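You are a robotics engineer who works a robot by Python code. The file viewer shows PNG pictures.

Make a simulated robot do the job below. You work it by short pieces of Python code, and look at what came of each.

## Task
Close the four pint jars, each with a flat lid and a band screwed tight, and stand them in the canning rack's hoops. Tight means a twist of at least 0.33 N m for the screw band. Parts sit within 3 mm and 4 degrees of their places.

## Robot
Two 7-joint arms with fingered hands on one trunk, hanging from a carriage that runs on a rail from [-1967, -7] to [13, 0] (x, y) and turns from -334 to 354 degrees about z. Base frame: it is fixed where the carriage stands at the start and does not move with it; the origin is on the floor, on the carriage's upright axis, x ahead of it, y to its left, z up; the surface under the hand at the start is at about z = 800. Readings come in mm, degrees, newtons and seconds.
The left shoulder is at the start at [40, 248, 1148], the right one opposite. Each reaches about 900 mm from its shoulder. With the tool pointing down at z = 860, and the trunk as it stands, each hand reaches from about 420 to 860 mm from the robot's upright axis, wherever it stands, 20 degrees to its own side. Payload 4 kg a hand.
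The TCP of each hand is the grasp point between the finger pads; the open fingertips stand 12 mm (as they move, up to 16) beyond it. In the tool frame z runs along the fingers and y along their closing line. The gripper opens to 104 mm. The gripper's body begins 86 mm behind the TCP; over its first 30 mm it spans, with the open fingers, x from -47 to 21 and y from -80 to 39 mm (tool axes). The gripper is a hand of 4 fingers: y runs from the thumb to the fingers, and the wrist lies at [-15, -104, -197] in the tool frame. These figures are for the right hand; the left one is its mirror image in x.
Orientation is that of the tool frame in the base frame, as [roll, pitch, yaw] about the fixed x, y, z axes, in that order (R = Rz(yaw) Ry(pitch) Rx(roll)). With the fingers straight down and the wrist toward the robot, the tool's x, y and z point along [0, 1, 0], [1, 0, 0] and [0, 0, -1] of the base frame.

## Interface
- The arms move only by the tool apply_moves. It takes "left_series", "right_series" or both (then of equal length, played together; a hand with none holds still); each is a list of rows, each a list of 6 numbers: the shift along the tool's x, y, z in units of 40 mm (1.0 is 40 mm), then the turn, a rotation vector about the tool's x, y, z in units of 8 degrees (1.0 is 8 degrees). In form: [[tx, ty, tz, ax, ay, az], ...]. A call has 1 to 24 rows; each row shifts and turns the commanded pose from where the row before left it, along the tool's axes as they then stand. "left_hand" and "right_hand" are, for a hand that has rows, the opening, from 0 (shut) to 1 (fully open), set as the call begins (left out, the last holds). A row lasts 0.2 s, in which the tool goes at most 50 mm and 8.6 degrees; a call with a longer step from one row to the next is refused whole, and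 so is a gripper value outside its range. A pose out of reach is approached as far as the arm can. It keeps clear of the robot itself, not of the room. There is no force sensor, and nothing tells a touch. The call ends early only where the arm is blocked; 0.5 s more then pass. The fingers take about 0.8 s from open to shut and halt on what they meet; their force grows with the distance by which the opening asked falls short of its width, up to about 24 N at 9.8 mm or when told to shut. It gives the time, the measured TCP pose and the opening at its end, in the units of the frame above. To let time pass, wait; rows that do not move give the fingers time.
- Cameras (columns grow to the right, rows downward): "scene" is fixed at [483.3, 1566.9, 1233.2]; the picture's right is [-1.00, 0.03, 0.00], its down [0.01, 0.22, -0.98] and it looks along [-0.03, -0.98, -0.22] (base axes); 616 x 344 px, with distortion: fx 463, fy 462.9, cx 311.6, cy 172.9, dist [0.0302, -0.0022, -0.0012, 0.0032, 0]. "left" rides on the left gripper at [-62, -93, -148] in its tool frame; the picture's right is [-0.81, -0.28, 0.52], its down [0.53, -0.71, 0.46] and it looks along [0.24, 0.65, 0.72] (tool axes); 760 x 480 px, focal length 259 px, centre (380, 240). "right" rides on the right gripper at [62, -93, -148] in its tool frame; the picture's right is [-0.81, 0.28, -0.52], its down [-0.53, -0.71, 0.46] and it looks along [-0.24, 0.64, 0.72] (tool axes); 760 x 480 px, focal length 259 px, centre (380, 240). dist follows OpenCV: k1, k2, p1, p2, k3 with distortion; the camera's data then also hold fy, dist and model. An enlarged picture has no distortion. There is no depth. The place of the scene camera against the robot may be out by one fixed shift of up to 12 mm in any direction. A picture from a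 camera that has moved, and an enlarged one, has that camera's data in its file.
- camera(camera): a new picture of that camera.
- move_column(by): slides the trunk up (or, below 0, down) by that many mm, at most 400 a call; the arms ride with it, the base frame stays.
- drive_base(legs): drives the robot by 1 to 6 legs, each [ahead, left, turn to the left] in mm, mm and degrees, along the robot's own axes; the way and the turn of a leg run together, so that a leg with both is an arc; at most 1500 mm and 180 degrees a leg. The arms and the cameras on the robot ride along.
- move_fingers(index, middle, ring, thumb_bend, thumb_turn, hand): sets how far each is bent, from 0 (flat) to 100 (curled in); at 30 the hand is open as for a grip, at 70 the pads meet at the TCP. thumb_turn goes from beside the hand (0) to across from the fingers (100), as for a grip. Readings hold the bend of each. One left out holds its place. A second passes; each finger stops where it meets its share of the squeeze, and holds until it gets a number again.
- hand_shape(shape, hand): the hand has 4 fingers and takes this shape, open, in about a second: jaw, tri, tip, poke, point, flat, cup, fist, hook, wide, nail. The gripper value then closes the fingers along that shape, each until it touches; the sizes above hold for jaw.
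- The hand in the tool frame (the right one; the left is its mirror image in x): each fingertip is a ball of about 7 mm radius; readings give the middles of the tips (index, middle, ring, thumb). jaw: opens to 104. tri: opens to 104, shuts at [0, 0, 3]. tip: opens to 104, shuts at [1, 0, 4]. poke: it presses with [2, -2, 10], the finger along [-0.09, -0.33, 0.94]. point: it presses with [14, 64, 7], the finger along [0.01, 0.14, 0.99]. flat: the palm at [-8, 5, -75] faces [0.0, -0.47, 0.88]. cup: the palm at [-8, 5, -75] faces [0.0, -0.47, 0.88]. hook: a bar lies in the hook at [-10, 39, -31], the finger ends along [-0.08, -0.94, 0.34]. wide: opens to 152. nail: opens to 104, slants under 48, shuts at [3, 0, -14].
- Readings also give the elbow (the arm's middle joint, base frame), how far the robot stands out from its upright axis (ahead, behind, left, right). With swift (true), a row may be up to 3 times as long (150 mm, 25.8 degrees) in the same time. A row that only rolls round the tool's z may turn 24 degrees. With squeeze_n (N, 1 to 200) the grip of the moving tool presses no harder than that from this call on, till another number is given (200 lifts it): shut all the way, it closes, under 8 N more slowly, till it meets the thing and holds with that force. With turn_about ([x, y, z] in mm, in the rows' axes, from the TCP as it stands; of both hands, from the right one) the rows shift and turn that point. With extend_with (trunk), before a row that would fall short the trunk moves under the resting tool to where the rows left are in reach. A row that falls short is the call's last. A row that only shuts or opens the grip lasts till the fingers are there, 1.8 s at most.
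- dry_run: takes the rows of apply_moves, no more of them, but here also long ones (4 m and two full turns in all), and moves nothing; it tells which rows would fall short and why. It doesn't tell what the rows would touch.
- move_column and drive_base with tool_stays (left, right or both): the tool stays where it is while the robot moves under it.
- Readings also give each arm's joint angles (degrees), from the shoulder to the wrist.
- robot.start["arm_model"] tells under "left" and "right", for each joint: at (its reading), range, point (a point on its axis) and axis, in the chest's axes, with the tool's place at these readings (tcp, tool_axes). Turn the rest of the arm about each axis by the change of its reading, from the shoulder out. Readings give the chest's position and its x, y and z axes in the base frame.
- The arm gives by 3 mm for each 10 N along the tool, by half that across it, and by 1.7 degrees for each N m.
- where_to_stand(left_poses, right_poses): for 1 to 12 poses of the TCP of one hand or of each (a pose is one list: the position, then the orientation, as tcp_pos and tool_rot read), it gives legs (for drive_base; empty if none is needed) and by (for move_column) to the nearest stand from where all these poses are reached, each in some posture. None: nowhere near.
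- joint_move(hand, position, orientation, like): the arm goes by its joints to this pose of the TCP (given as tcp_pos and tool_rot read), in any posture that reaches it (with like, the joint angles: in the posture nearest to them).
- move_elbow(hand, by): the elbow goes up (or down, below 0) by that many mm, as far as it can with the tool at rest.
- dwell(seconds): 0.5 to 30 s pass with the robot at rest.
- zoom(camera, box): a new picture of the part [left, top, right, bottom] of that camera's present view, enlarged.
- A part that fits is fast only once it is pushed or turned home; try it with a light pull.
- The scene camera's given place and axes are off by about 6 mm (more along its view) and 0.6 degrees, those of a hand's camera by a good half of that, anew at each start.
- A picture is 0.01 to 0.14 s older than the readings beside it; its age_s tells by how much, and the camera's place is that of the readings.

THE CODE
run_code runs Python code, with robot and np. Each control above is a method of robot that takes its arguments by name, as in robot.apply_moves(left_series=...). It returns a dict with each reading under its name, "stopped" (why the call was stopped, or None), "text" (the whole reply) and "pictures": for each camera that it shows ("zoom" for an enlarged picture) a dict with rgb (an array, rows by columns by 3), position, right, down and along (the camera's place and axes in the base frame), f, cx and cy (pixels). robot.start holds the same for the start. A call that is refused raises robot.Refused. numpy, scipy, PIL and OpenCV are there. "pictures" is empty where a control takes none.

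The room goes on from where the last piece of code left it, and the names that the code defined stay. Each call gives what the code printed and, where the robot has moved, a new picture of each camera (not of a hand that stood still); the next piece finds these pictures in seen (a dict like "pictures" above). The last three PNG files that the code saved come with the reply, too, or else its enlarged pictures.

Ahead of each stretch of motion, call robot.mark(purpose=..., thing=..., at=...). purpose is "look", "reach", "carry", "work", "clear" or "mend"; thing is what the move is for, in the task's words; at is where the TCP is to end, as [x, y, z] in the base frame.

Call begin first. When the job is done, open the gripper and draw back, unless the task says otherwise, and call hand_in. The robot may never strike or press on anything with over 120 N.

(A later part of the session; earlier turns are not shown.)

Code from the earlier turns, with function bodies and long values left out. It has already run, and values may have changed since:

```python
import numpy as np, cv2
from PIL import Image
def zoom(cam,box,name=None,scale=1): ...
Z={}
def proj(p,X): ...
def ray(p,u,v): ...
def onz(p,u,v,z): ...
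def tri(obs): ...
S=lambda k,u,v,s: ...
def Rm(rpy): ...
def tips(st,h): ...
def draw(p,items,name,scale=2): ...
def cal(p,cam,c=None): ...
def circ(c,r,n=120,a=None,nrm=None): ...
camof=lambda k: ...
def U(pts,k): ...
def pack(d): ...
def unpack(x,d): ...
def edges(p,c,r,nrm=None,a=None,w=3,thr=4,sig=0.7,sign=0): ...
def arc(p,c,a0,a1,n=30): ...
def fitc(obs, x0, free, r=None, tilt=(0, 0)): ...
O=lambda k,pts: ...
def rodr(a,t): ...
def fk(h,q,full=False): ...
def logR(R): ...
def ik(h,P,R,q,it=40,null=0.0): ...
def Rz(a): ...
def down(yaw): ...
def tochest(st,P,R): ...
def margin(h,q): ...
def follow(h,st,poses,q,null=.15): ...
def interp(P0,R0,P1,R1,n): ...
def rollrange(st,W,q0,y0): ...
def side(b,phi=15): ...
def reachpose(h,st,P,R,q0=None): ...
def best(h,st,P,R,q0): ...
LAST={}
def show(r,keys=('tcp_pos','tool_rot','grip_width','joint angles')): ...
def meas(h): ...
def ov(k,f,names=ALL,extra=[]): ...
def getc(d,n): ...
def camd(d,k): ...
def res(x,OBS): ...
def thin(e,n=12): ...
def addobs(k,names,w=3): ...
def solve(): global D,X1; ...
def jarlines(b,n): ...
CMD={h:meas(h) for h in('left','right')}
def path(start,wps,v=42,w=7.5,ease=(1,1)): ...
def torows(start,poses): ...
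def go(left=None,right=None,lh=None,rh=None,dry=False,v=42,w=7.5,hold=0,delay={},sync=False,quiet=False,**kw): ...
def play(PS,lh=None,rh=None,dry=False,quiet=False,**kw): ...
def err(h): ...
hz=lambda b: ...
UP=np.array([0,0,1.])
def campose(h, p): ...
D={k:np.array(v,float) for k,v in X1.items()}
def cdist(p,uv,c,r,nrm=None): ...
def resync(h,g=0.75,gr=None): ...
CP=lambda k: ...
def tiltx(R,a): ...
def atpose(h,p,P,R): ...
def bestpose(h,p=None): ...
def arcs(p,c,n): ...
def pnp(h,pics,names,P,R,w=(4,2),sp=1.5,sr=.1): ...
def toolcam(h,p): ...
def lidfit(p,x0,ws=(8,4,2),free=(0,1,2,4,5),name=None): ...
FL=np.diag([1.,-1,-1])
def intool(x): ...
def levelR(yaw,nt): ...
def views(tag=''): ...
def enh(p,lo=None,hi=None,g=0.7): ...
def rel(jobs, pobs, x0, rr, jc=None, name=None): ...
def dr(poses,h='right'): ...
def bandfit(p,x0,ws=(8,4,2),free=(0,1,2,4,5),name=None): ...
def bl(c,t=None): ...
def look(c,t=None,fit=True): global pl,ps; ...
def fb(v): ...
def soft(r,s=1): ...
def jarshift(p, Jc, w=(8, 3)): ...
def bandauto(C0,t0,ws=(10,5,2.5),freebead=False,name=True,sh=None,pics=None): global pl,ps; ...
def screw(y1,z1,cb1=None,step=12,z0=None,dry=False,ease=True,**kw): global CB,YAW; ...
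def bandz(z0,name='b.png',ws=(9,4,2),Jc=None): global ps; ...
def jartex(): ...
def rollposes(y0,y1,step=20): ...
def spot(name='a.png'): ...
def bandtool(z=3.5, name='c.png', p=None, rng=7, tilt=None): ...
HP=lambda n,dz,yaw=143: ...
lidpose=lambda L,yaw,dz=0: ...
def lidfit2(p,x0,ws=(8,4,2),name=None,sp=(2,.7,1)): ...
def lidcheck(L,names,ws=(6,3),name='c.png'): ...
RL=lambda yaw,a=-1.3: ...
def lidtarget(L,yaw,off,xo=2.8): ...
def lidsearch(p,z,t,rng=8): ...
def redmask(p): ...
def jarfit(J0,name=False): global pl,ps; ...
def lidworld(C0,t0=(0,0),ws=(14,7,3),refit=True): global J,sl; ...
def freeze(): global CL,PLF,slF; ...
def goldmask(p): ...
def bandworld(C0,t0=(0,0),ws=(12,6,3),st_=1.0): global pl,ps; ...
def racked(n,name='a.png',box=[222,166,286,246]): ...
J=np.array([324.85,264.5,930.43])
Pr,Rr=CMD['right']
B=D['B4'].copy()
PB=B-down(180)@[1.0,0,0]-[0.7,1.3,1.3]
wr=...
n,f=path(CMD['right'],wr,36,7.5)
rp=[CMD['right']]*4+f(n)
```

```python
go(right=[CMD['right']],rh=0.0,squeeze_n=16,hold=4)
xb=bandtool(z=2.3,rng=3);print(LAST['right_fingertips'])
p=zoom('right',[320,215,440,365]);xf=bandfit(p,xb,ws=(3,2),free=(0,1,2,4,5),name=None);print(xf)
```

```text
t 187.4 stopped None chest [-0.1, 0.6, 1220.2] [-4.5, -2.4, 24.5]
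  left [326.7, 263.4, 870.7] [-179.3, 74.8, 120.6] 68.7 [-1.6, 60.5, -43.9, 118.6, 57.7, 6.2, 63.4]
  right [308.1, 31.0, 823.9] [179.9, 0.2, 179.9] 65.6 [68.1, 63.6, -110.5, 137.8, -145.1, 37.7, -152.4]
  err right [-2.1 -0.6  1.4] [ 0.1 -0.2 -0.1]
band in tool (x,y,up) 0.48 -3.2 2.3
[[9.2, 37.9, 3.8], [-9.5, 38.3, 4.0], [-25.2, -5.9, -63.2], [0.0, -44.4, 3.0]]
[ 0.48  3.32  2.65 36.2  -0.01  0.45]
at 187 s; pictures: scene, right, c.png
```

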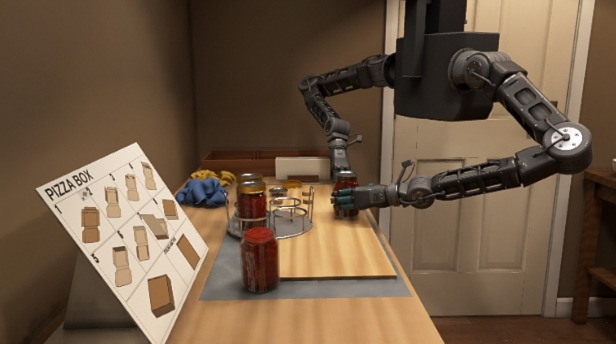

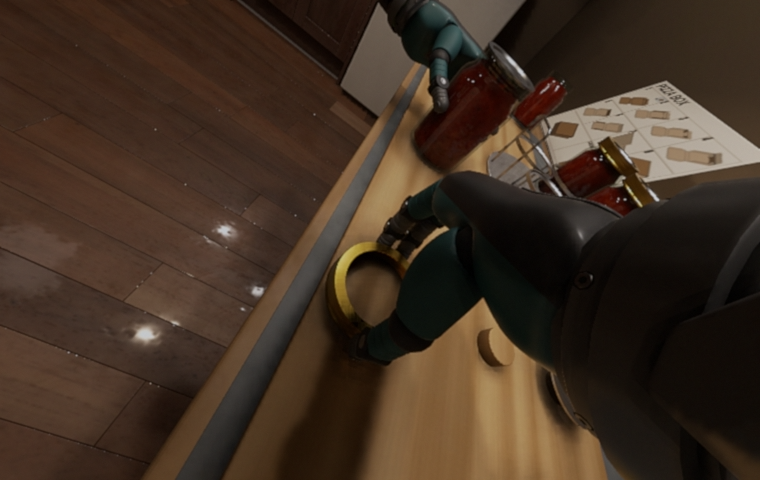

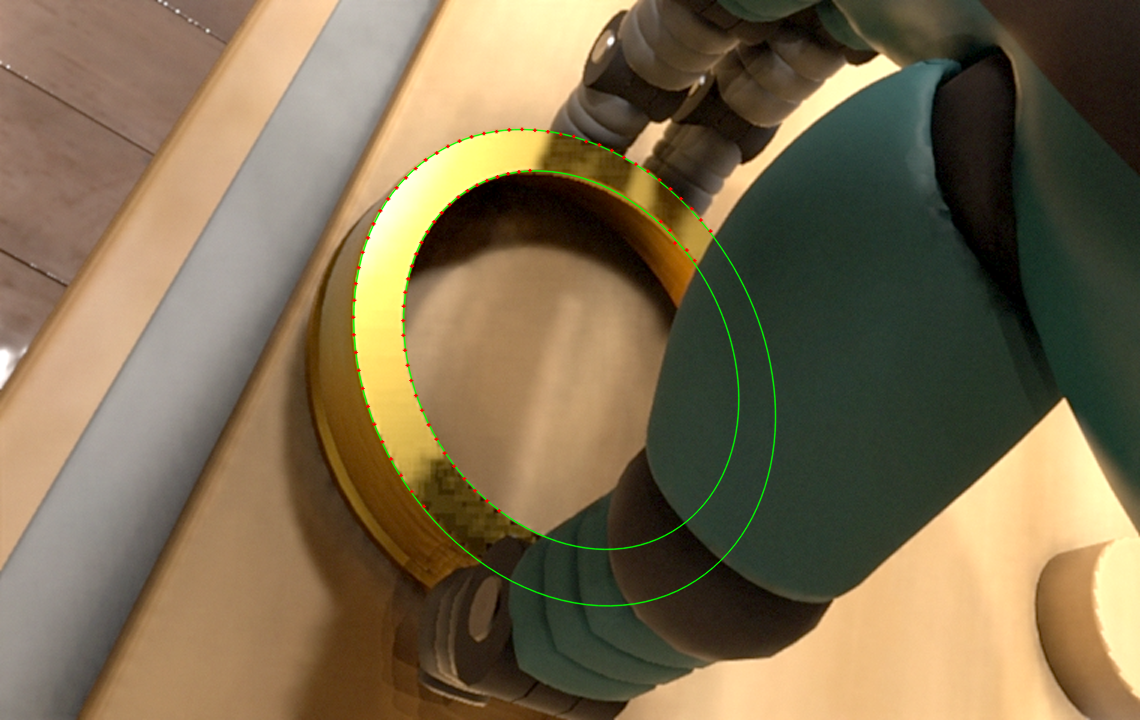

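```python
robot.mark(purpose='carry',thing='screw band to jar 3',at=list(CL+10*UP))
Pr,Rr=CMD['right'];xb=np.r_[0.48,3.28,2.5,xb[3:]]
Ph=np.r_[CL[:2],CL[2]+21]-down(178)@(FL@xb[:3])+[0,0,-.6]
go(right=[(Pr+[0,2,24],Rr,16),(np.r_[314,95,915.],down(179.5)),(np.r_[322,195,970.],down(178.5)),(Ph+[0,-8,15],down(178)),(Ph,down(178),12)],v=36)
YAW=178
vb=bandworld(CL+20*UP)
xb2=bandtool(z=2.5,rng=4,name=None)
```

```text
t 190.3 stopped None chest [-0.1, 0.6, 1220.4] [-4.5, -2.3, 24.5]
  left [326.8, 263.5, 870.7] [-179.3, 74.8, 120.6] 65.9 [-1.6, 60.5, -43.9, 118.6, 57.7, 6.2, 63.3]
  right [325.5, 268.9, 950.9] [179.6, 0.1, 178.3] 65.5 [84.4, 22.3, -96.1, 112.7, -118.9, 52.3, -144.3]
  err right [-0.2  0.   1.3] [ 0.4  -0.11  0.3 ]
band-lid [ 0.83  0.9  20.19] tilt [ 0.98 -0.19]
band in tool (x,y,up) 0.37 -3.26 2.5
at 190 s; pictures: scene, right, left, a.png, b.png
```

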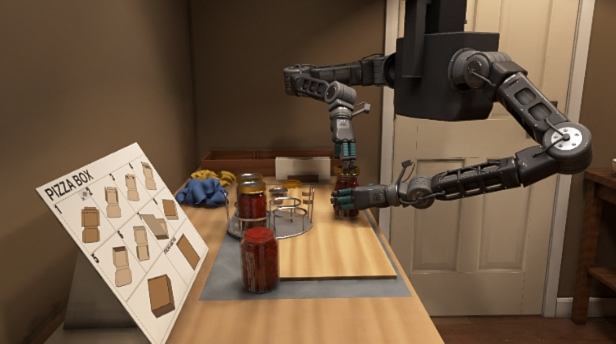

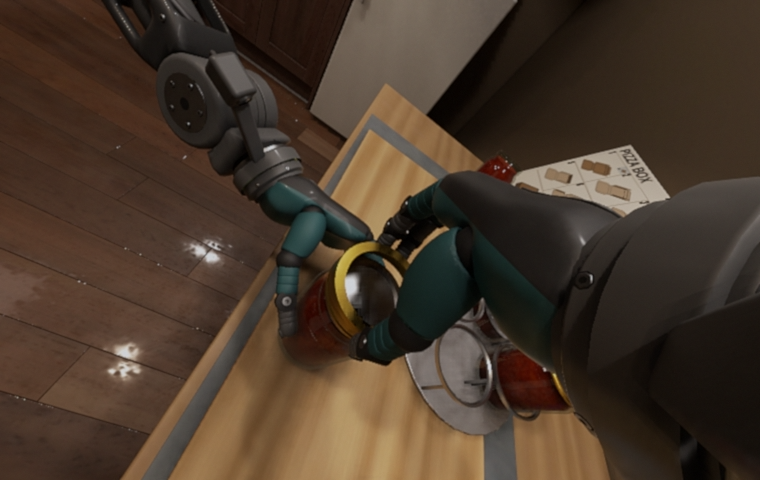

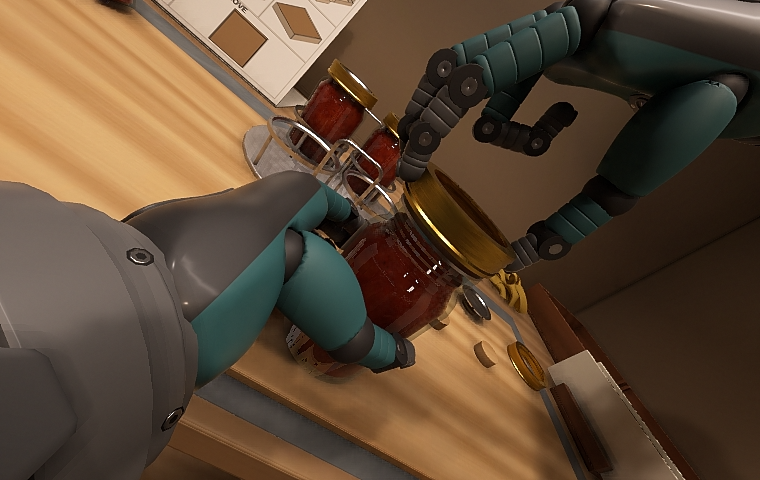

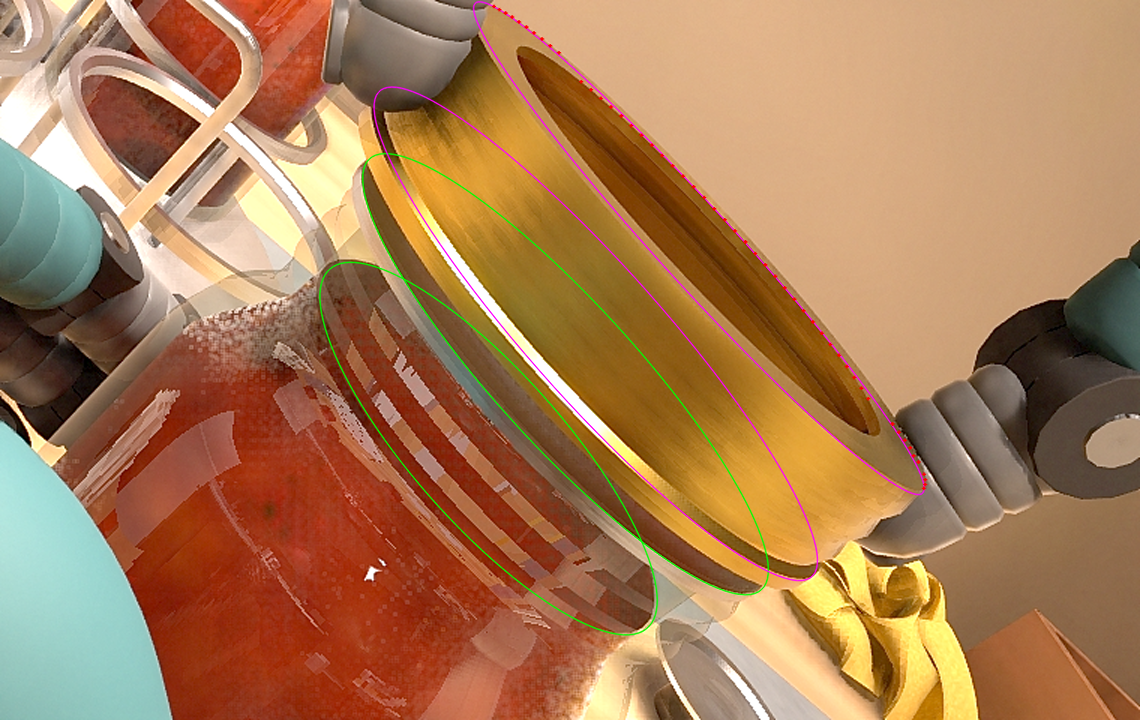

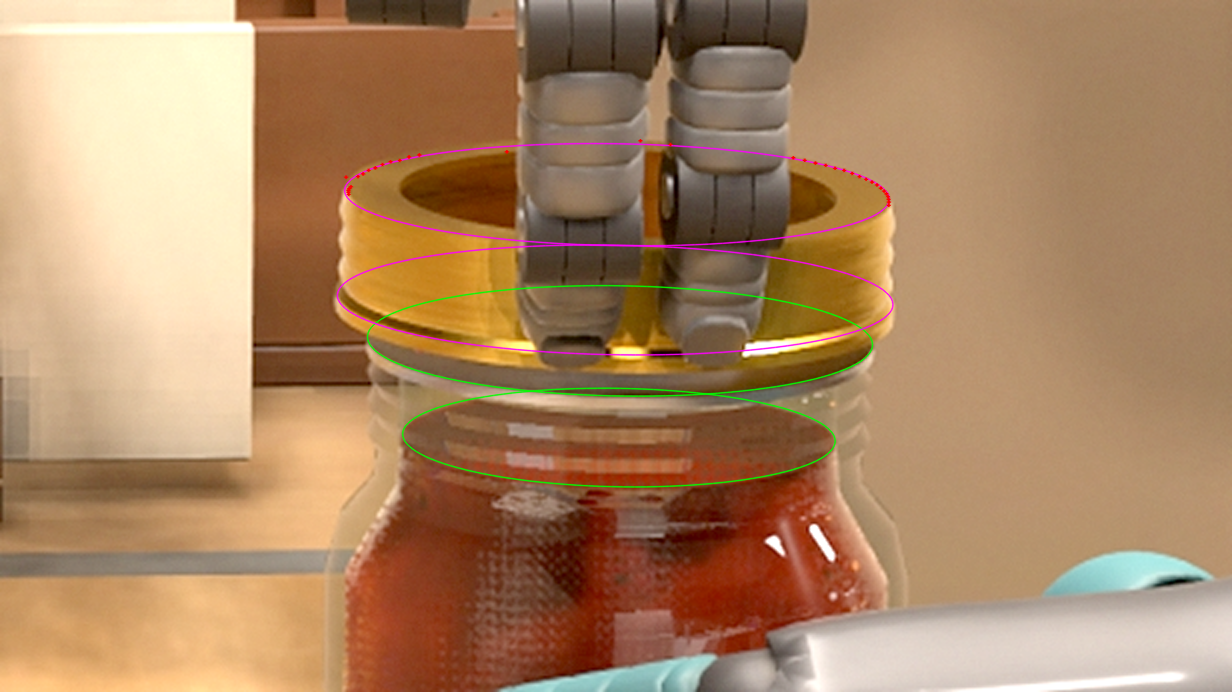

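```python
Pr,Rr=CMD['right']
go(right=[(Pr+[-0.85,-1.1,-2],Rr)],v=3,hold=1)
vb=bandworld(CL+18.2*UP,ws=(8,4,2))
```

```text
t 191.0 stopped None chest [-0.1, 0.6, 1220.4] [-4.5, -2.4, 24.5]
  left [326.8, 263.5, 870.7] [-179.3, 74.8, 120.6] 65.9 [-1.6, 60.5, -43.9, 118.6, 57.7, 6.3, 63.3]
  right [324.7, 267.8, 949.8] [179.6, 0.1, 178.3] 65.5 [84.3, 22.5, -96.3, 113.1, -119.4, 52.3, -143.9]
  err right [-0.1  0.   2.2] [ 0.4  -0.11  0.3 ]
band-lid [-0.9  -0.82 18.16] tilt [-0.   -0.22]
at 191 s; pictures: scene, a.png, b.png
```

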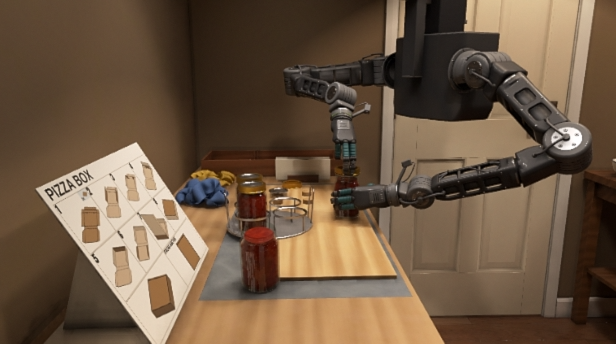

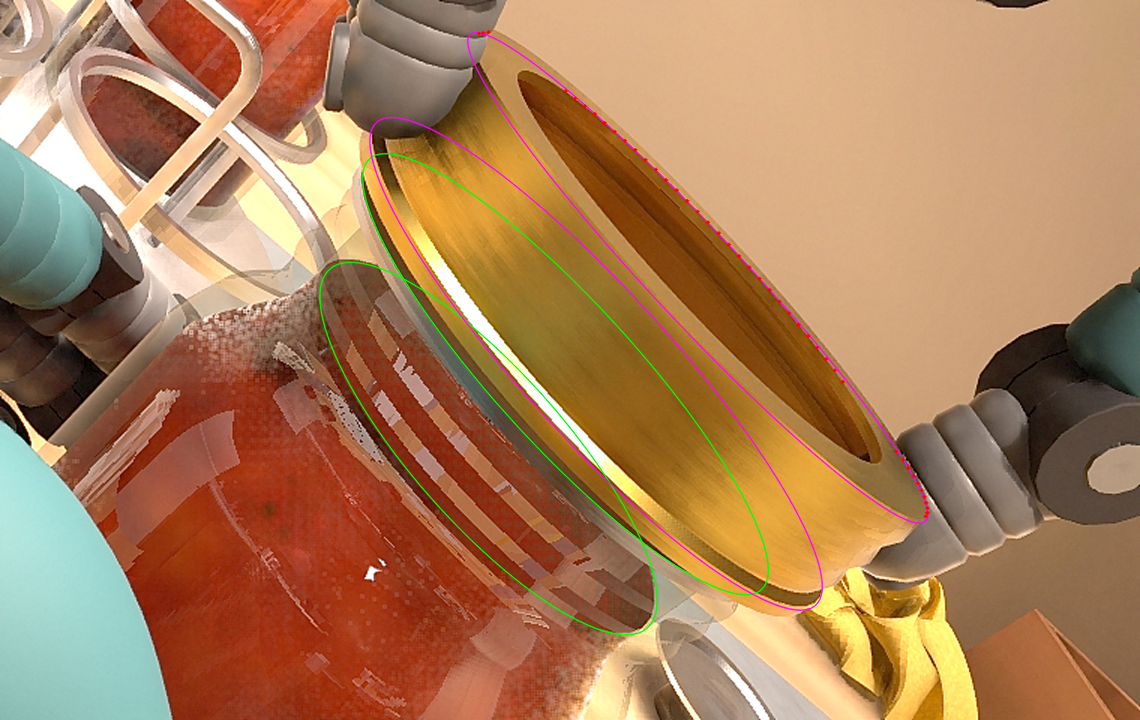

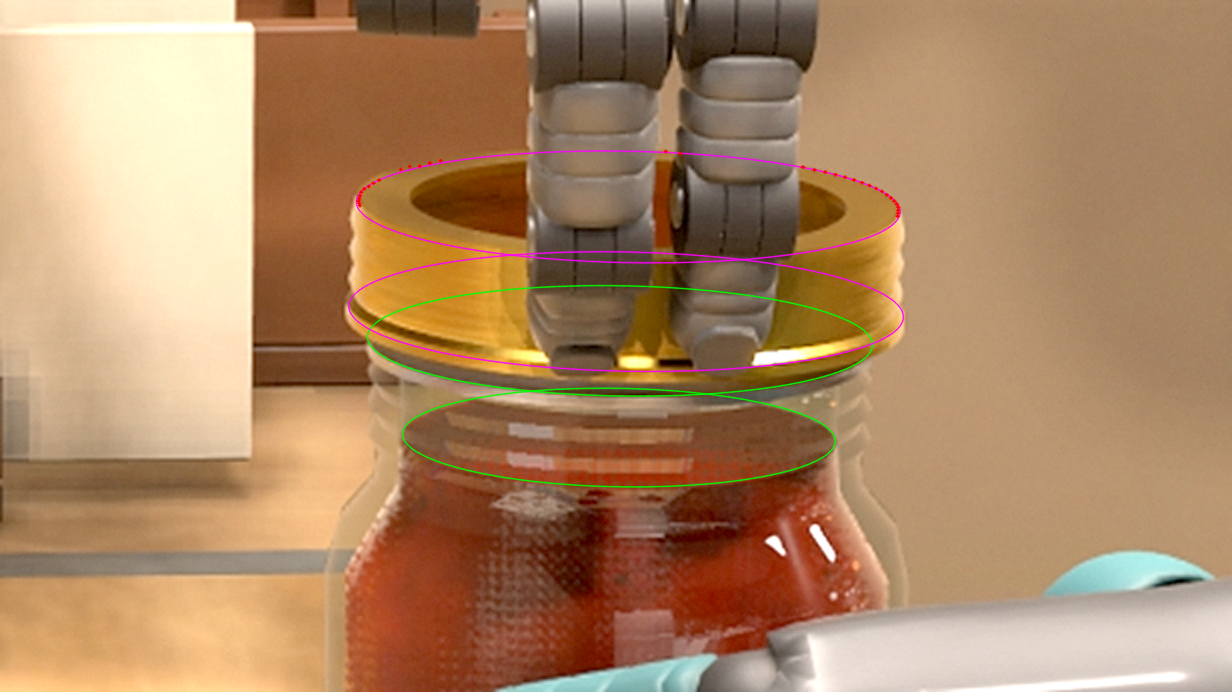

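```python
Pr,Rr=CMD['right']
play({'right':[(Pr+[0.55,0.35,-0.5],Rr),(Pr+[0.55,0.35,-2],Rr),(Pr+[0.55,0.35,-3.5],Rr),(Pr+[0.55,0.35,-5],Rr)]})
vb=bandworld(CL+13.2*UP,ws=(8,4,2))
xb2=bandtool(z=2.5,rng=4,name=None)
```

```text
t 192.1 stopped None chest [-0.1, 0.6, 1220.3] [-4.5, -2.4, 24.5]
  left [326.8, 263.5, 870.7] [-179.3, 74.8, 120.6] 65.9 [-1.6, 60.5, -43.9, 118.6, 57.7, 6.3, 63.4]
  right [325.0, 267.8, 944.4] [179.6, 0.1, 178.3] 65.5 [83.8, 22.4, -96.6, 112.7, -120.0, 51.9, -143.9]
  err right [-0.4 -0.3  1.8] [ 0.4  -0.11  0.3 ]
band-lid [-0.45 -0.82 12.58] tilt [-0.09 -0.21]
band in tool (x,y,up) 0.37 -3.31 2.5
at 192 s; pictures: scene, right, a.png, b.png
```

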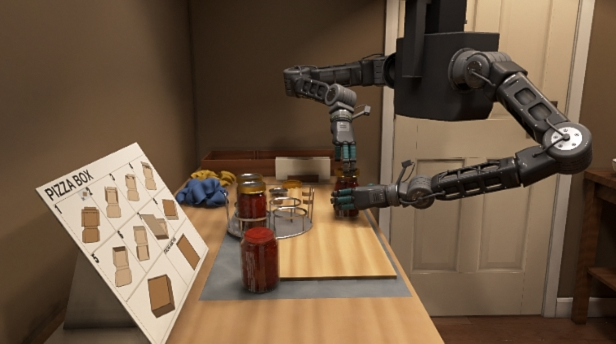

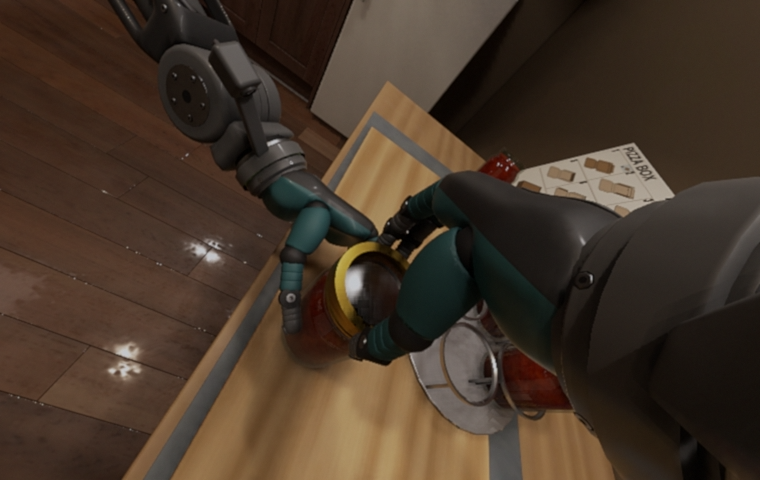

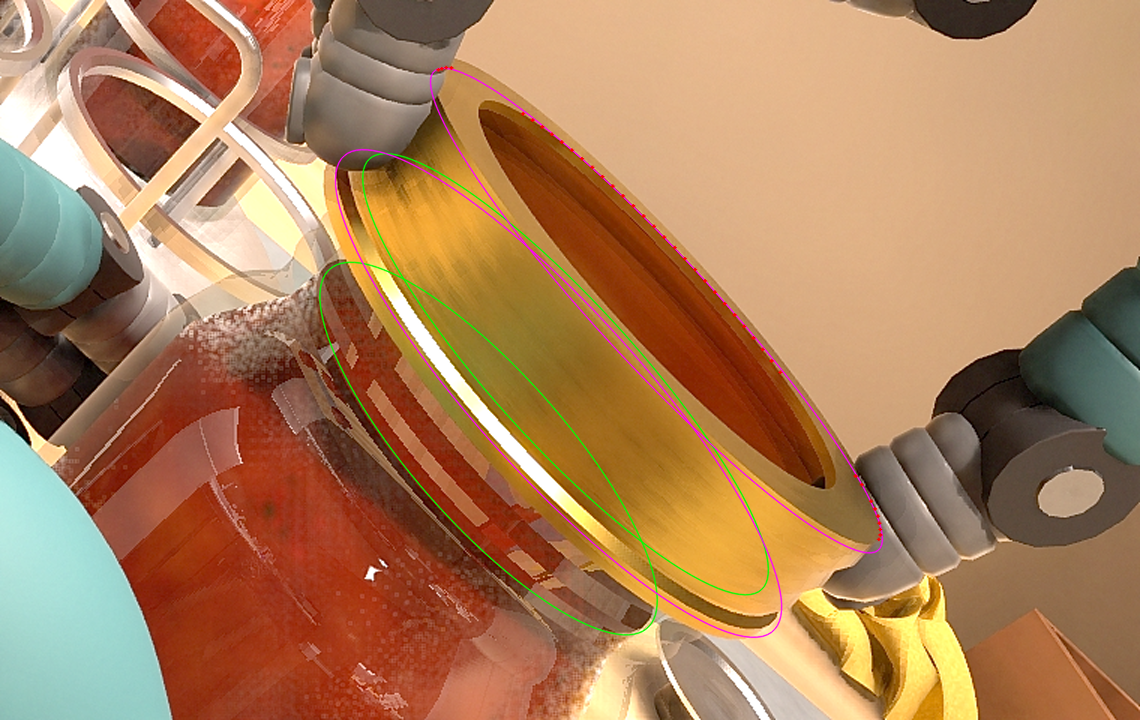

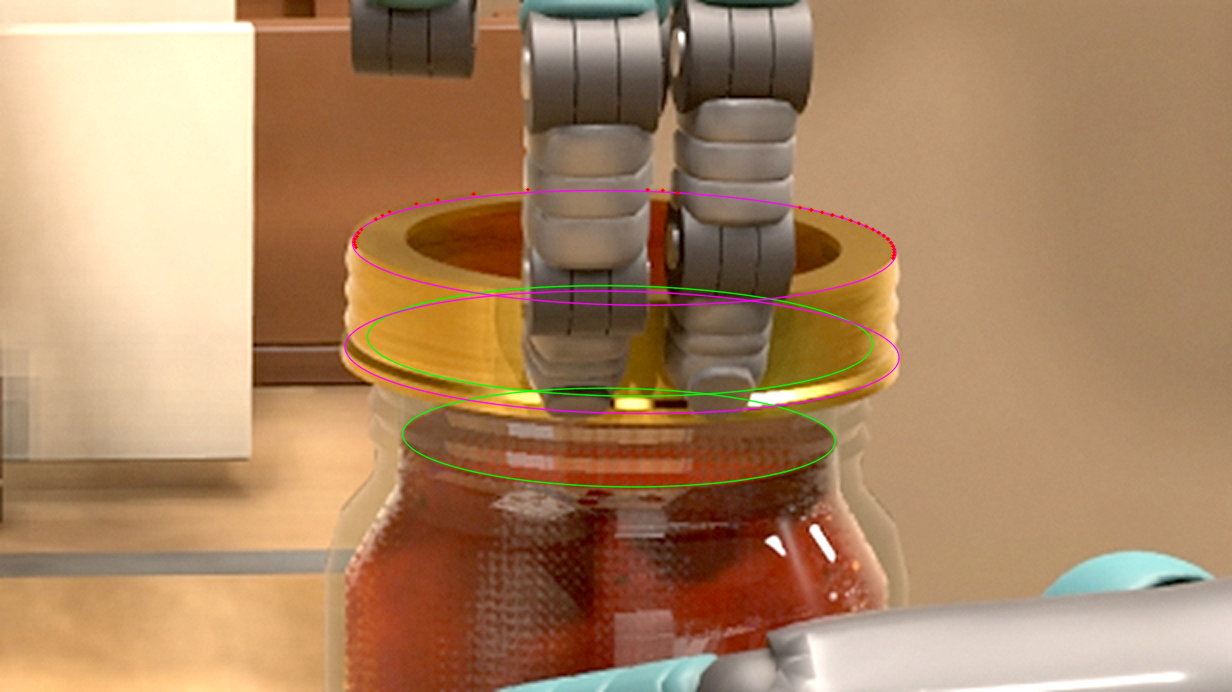

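```python
J2=J.copy()
h0=bandz(14,name=None)
Pr,Rr=CMD['right']
dz=h0-10.4+1.0
play({'right':[(Pr+[0.1,0,-dz*k/3],Rr) for k in(1,2,3)]})
h1=bandz(10.4)
xb2=bandtool(z=2.5,rng=4,name=None)
```

```text
band top over rim 14.3 dx 0.38 n 42
t 192.9 stopped None chest [0.0, 0.5, 1220.4] [-4.5, -2.4, 24.5]
  left [327.5, 264.1, 871.1] [-179.3, 74.8, 120.6] 65.8 [-1.6, 60.5, -44.0, 118.6, 57.7, 6.3, 63.4]
  right [325.2, 267.8, 939.7] [179.6, 0.1, 178.3] 64.6 [83.4, 22.3, -96.9, 112.5, -120.5, 51.7, -143.8]
  err right [-0.3 -0.3  2. ] [ 0.4  -0.11  0.3 ]
band top over rim 10.35 dx 0.15 n 42
band in tool (x,y,up) 0.2 -3.61 2.5
at 193 s; pictures: scene, right, b.png
```

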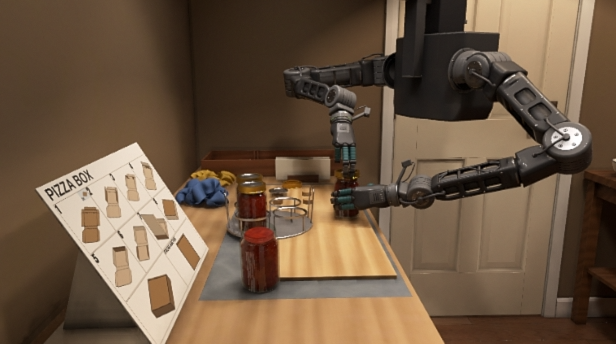

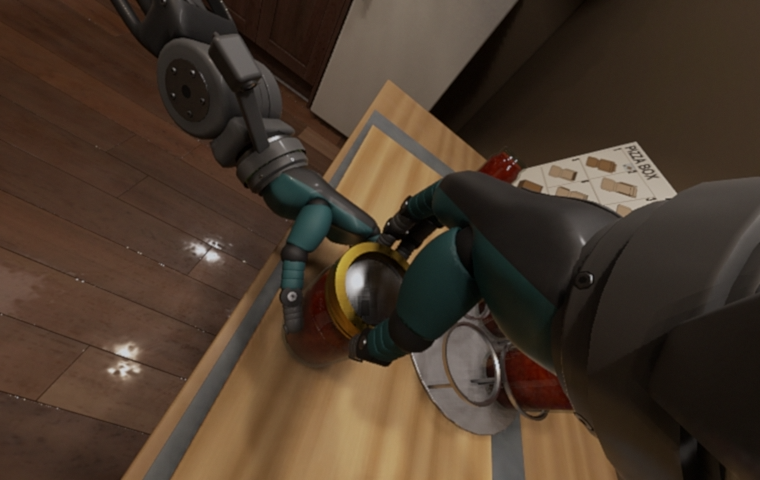

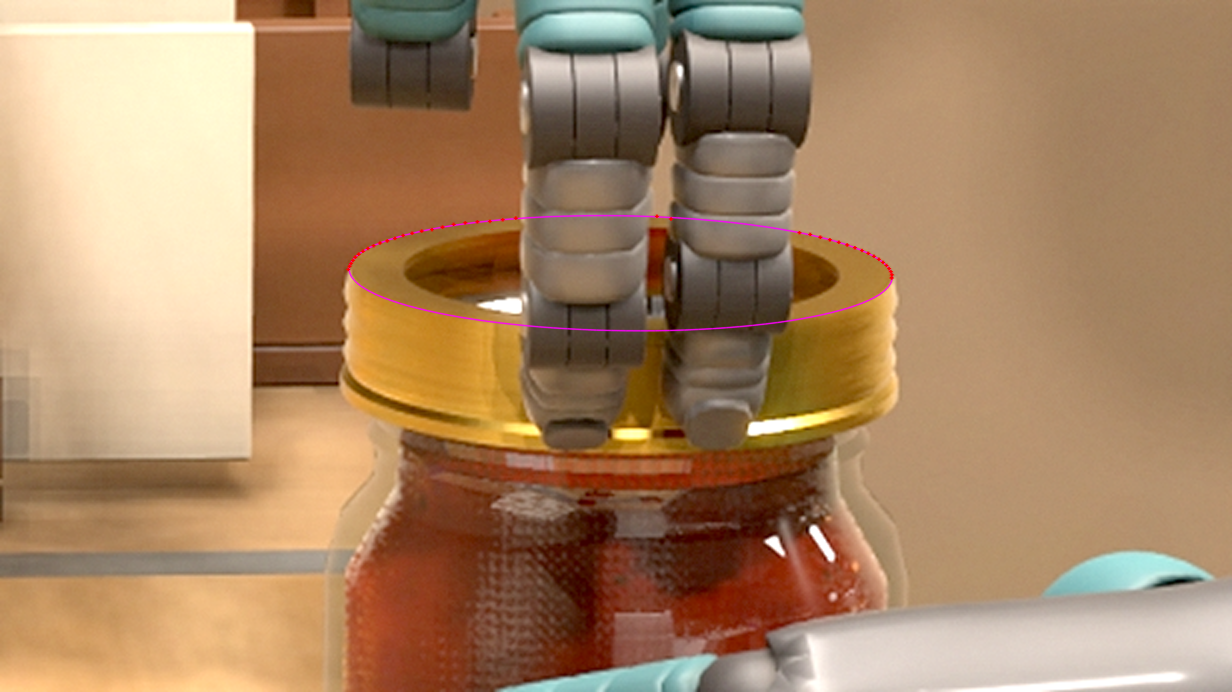

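```python
robot.mark(purpose='work',thing='screw band on jar 3',at=[325,264.6,932])
cbt=np.array([0.3,-3.45,0]);CB=CMD['right'][0]+CMD['right'][1]@cbt;print(CB)
zs=CMD['right'][0][2]-0.2
screw(21,zs-157/360*6.35,z0=zs)
h=bandz(7.6,name=None)
if abs(h-7.6)<0.9:
    screw(-136,zs-314/360*6.35)
    bandz(4.9)
```

```text
[325.04 264.68 937.73]
t 196.5 stopped None chest [-0.0, 0.9, 1221.3] [-4.5, -2.4, 24.5]
  left [327.6, 263.9, 871.1] [-179.3, 74.8, 120.5] 65.6 [-1.2, 60.5, -44.4, 118.4, 57.7, 6.4, 63.4]
  right [325.7, 262.7, 937.1] [-180.0, -0.3, 20.9] 64.5 [88.2, -14.9, -102.2, 71.7, -87.9, 115.3, 0.7]
  err right [-0.3  1.3  2.3] [ 0.11 -0.28 -0.1 ]
  elbow [370.9, 21.6, 1206.9] tips [[8.7, 37.2, 2.4], [-8.4, 36.4, 3.3], [-24.4, -4.7, -64.7], [-0.6, -45.2, 3.2]] left (array([ 1.3,  0.1, -1.2]), array([ 0.08,  0.26, -0.18]))
band top over rim 7.61 dx 0.44 n 42
t 200.0 stopped None chest [0.1, 0.7, 1220.9] [-4.5, -2.4, 24.5]
  left [327.5, 264.0, 871.1] [-179.3, 74.8, 120.5] 65.6 [-1.3, 60.6, -44.3, 118.5, 57.8, 6.4, 63.4]
  right [323.4, 268.2, 934.0] [179.9, -0.4, -136.1] 65.5 [82.3, 18.4, -94.9, 96.0, -75.1, 53.1, 140.6]
  err right [0.5 0.8 2. ] [-0.21  0.36 -0.1 ]
  elbow [459.5, -140.9, 1176.3] tips [[8.5, 37.6, 3.1], [-8.9, 37.8, 4.6], [-24.4, -4.7, -64.7], [-0.3, -43.4, 2.9]] left (array([ 1.2,  0.2, -1.2]), array([ 0.08,  0.26, -0.18]))
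band top over rim 4.81 dx 0.11 n 44
at 200 s; pictures: scene, right, b.png
```

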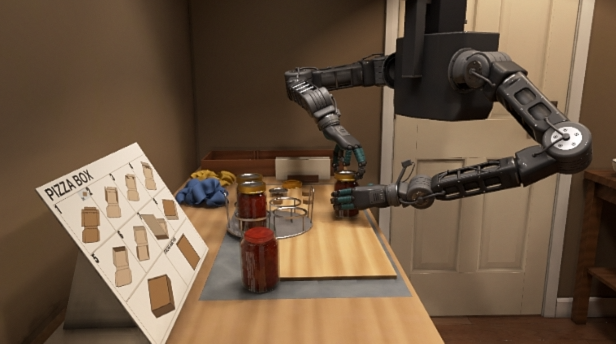

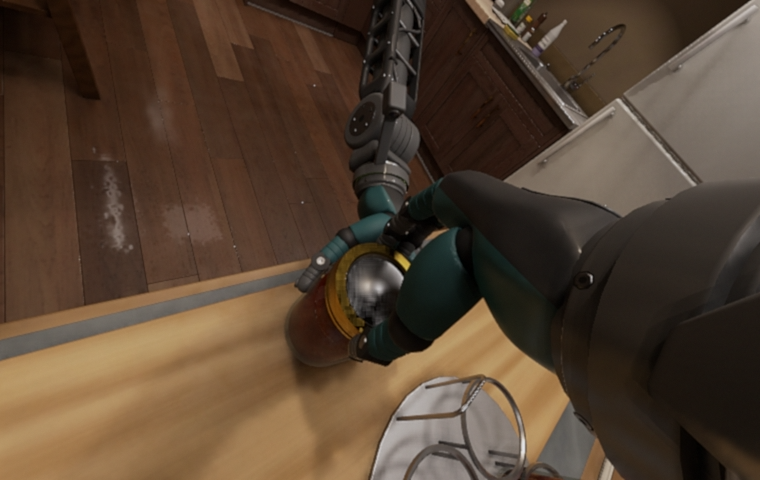

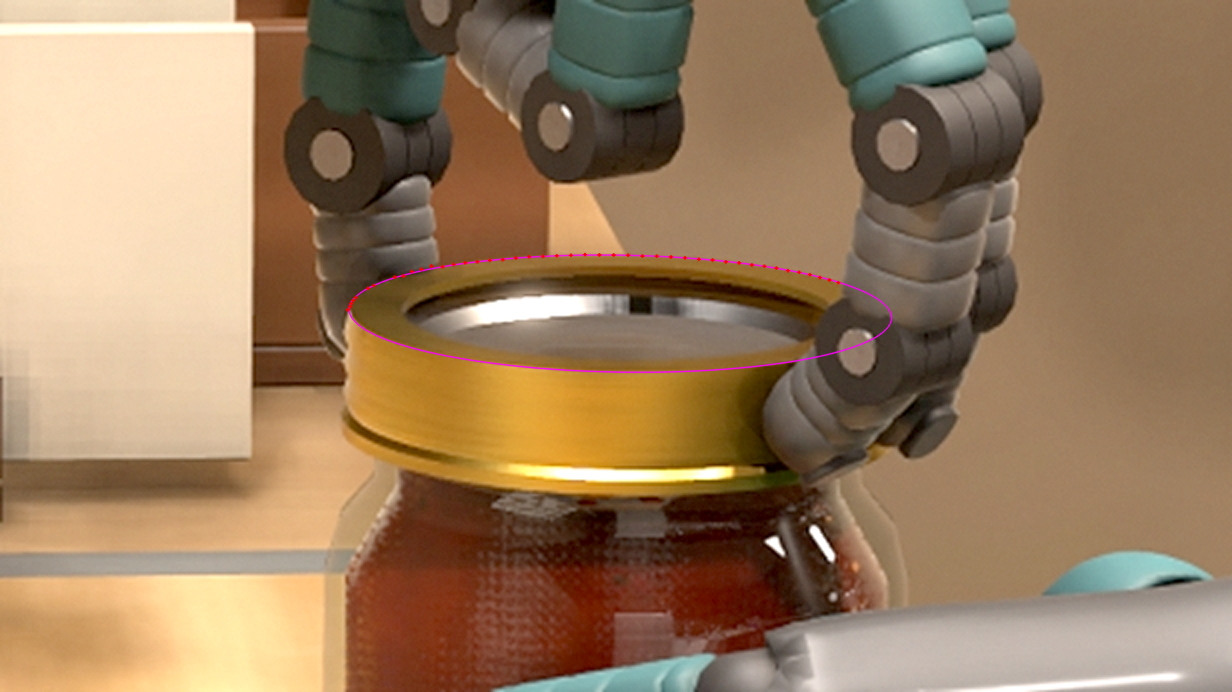

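```python
Rr=CMD['right'][1];Pc=np.array([326.4,264.9,932.5])
ps_=[CMD['right']]*2+[(Pc,Rr)]
old=CMD['right'];CMD['right']=(Pc,Rr);rl=rollposes(-136,178);CMD['right']=old
play({'right':ps_+rl},rh=0.95)
YAW=178
xb=bandtool(z=2.5,rng=4);h=bandz(4.8,name=None)
```

```text
t 205.5 stopped None chest [0.1, 0.3, 1220.6] [-4.5, -2.4, 24.5]
  left [327.4, 264.1, 871.0] [-179.6, 74.8, 120.2] 65.6 [-1.5, 60.5, -44.1, 118.5, 57.9, 6.5, 63.1]
  right [325.1, 264.7, 933.9] [179.9, 0.0, 178.2] 97.7 [95.2, 20.2, -108.9, 112.7, -117.9, 41.7, -136.4]
  err right [-1.3 -0.2  1.4] [ 0.1 -0.   0.2]
band in tool (x,y,up) 0.88 0.81 2.5
band top over rim 4.81 dx 0.06 n 41
at 205 s; pictures: scene, right, c.png
```

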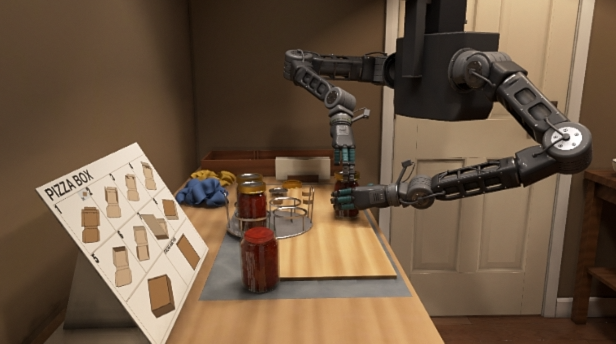

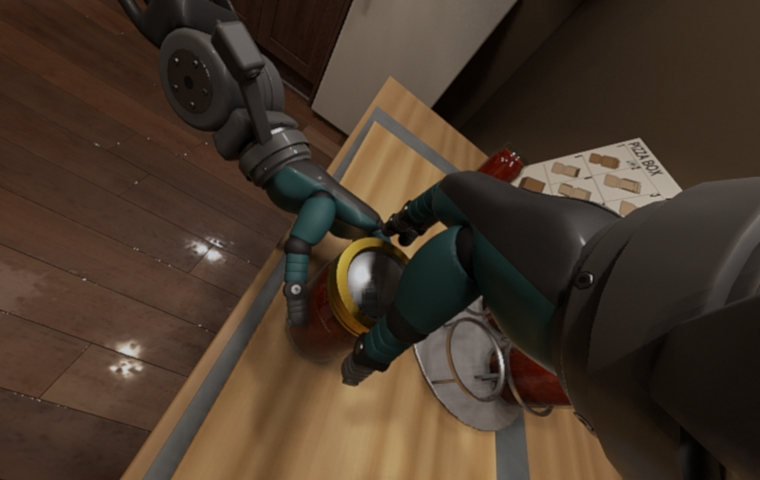

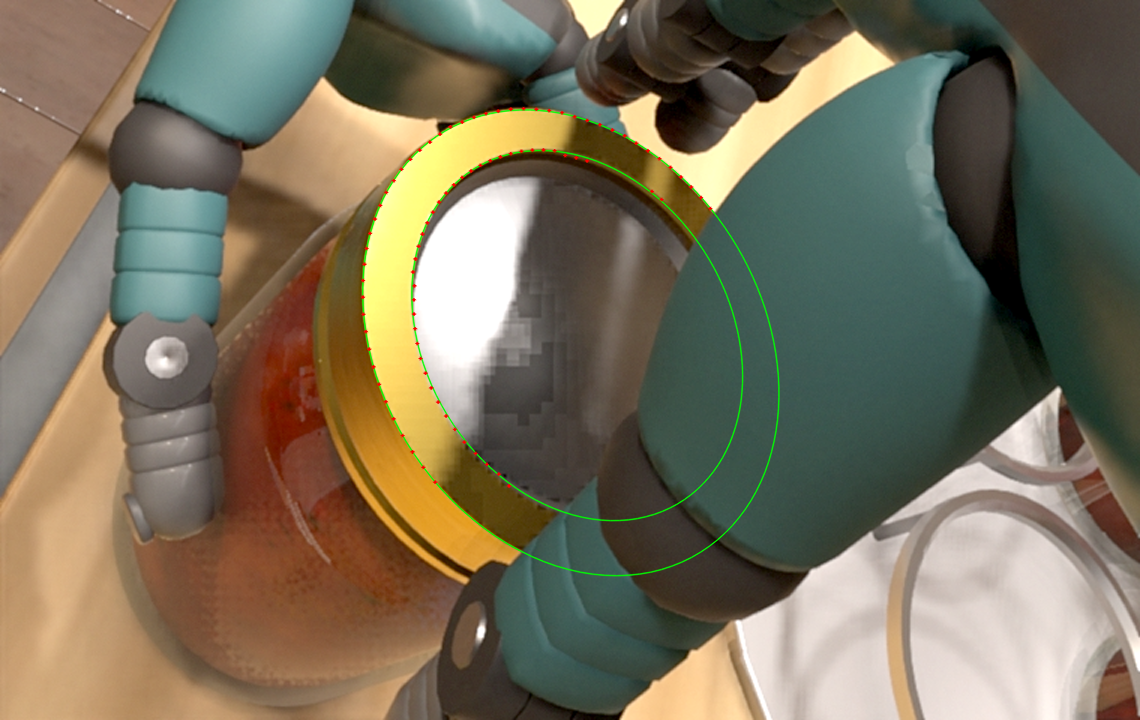

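```python
cbt=np.array([0.8,0,0])
go(right=[(CMD['right'][0]+[0,0.5,0],CMD['right'][1])],rh=0.0,squeeze_n=200,hold=4)
CB=CMD['right'][0]+CMD['right'][1]@cbt
zs=CMD['right'][0][2]
screw(26,zs-152/360*6.35-0.5,z0=zs-0.5,cb1=[325.1,264.7],step=10)
bandz(2.2)
```

```text
t 208.1 stopped None chest [0.2, 0.3, 1220.6] [-4.5, -2.4, 24.5]
  left [327.3, 264.3, 871.2] [-179.3, 74.8, 120.5] 65.6 [-1.1, 60.8, -44.4, 118.5, 57.9, 6.5, 63.4]
  right [324.6, 263.6, 933.2] [-179.9, 0.1, 178.0] 69.2 [95.2, 20.1, -109.0, 112.7, -117.9, 41.9, -136.4]
  err right [-1.8 -1.8  0.7] [-0.1 -0.1 -0. ]
t 212.2 stopped None chest [0.6, 0.3, 1214.8] [-4.5, -2.4, 24.5]
  left [327.8, 262.0, 872.0] [-179.3, 74.8, 120.2] 65.6 [-1.4, 60.9, -43.8, 119.3, 58.3, 5.7, 63.2]
  right [324.3, 266.1, 930.0] [180.0, -0.1, 26.7] 68.8 [88.0, -15.1, -102.1, 73.1, -90.9, 115.4, -3.9]
  err right [-0.1  1.8  0.7] [ 0.04 -0.09  0.7 ]
  elbow [369.1, 20.9, 1196.6] tips [[8.2, 42.8, 5.7], [-8.6, 42.2, 3.2], [-25.0, -3.7, -65.3], [-2.6, -39.9, 2.5]] left (array([ 1.5, -1.8, -0.3]), array([ 0.08,  0.26, -0.48]))
band top over rim 2.58 dx 1.23 n 36
at 212 s; pictures: scene, right, b.png
```

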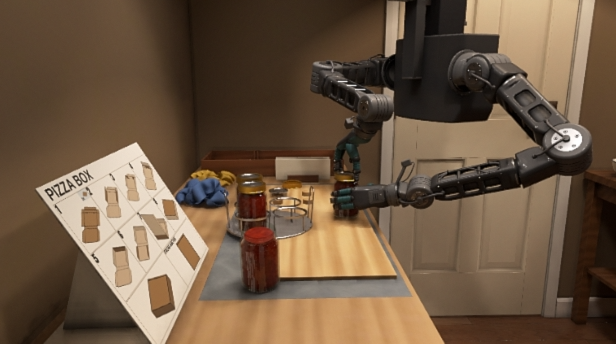

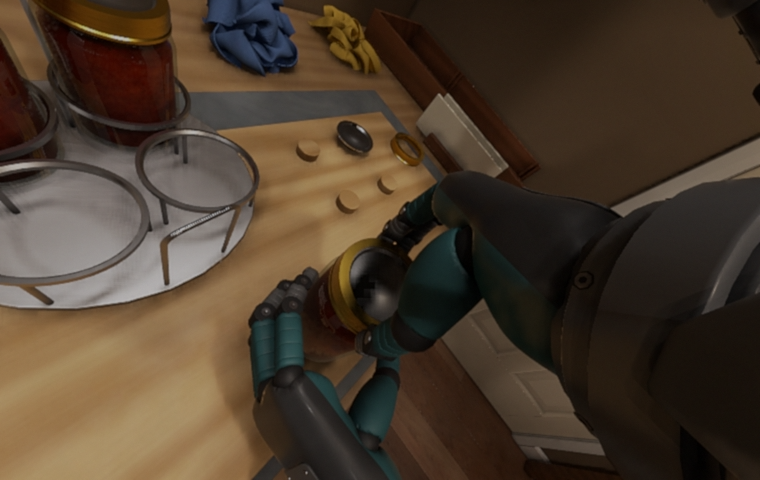

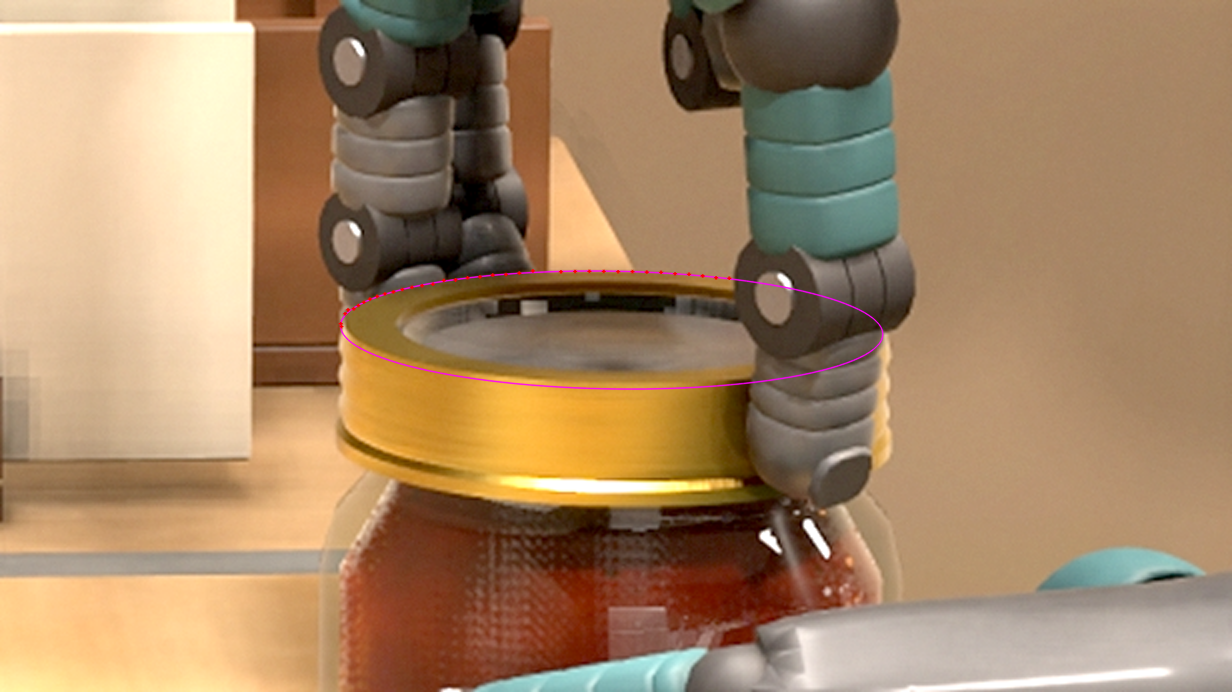

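```python
s0=spot()
screw(16,CB[2]-0.2,step=3.4,ease=False)
s1=spot()
Image.fromarray(np.vstack([s0['rgb'],s1['rgb']])).resize((900,int(900*2*s0['rgb'].shape[0]/s0['rgb'].shape[1]))).save('a.png')
bandz(2.1,name=None);xb=bandtool(z=2.3,rng=5)
```

```text
t 213.3 stopped None chest [-0.4, -0.1, 1218.3] [-4.5, -2.4, 24.5]
  left [327.8, 261.9, 872.1] [-178.7, 74.7, 120.4] 65.7 [0.4, 61.3, -45.9, 118.7, 57.8, 6.4, 64.2]
  right [321.9, 264.8, 929.8] [-179.8, -0.2, 16.9] 66.7 [86.9, -15.7, -101.8, 69.6, -86.9, 115.5, 3.6]
  err right [-2.4  0.3  0.7] [ 0.25 -0.14  0.9 ]
  elbow [367.8, 26.9, 1198.3] tips [[7.7, 43.3, 5.1], [-9.5, 40.6, 3.0], [-25.0, -3.7, -65.3], [-4.1, -37.9, 3.6]] left (array([ 1.5, -1.9, -0.2]), array([ 0.09,  0.44, -0.85]))
band top over rim 2.67 dx 1.38 n 37
band in tool (x,y,up) 3.31 2.51 2.3
at 213 s; pictures: scene, right, a.png, c.png
```

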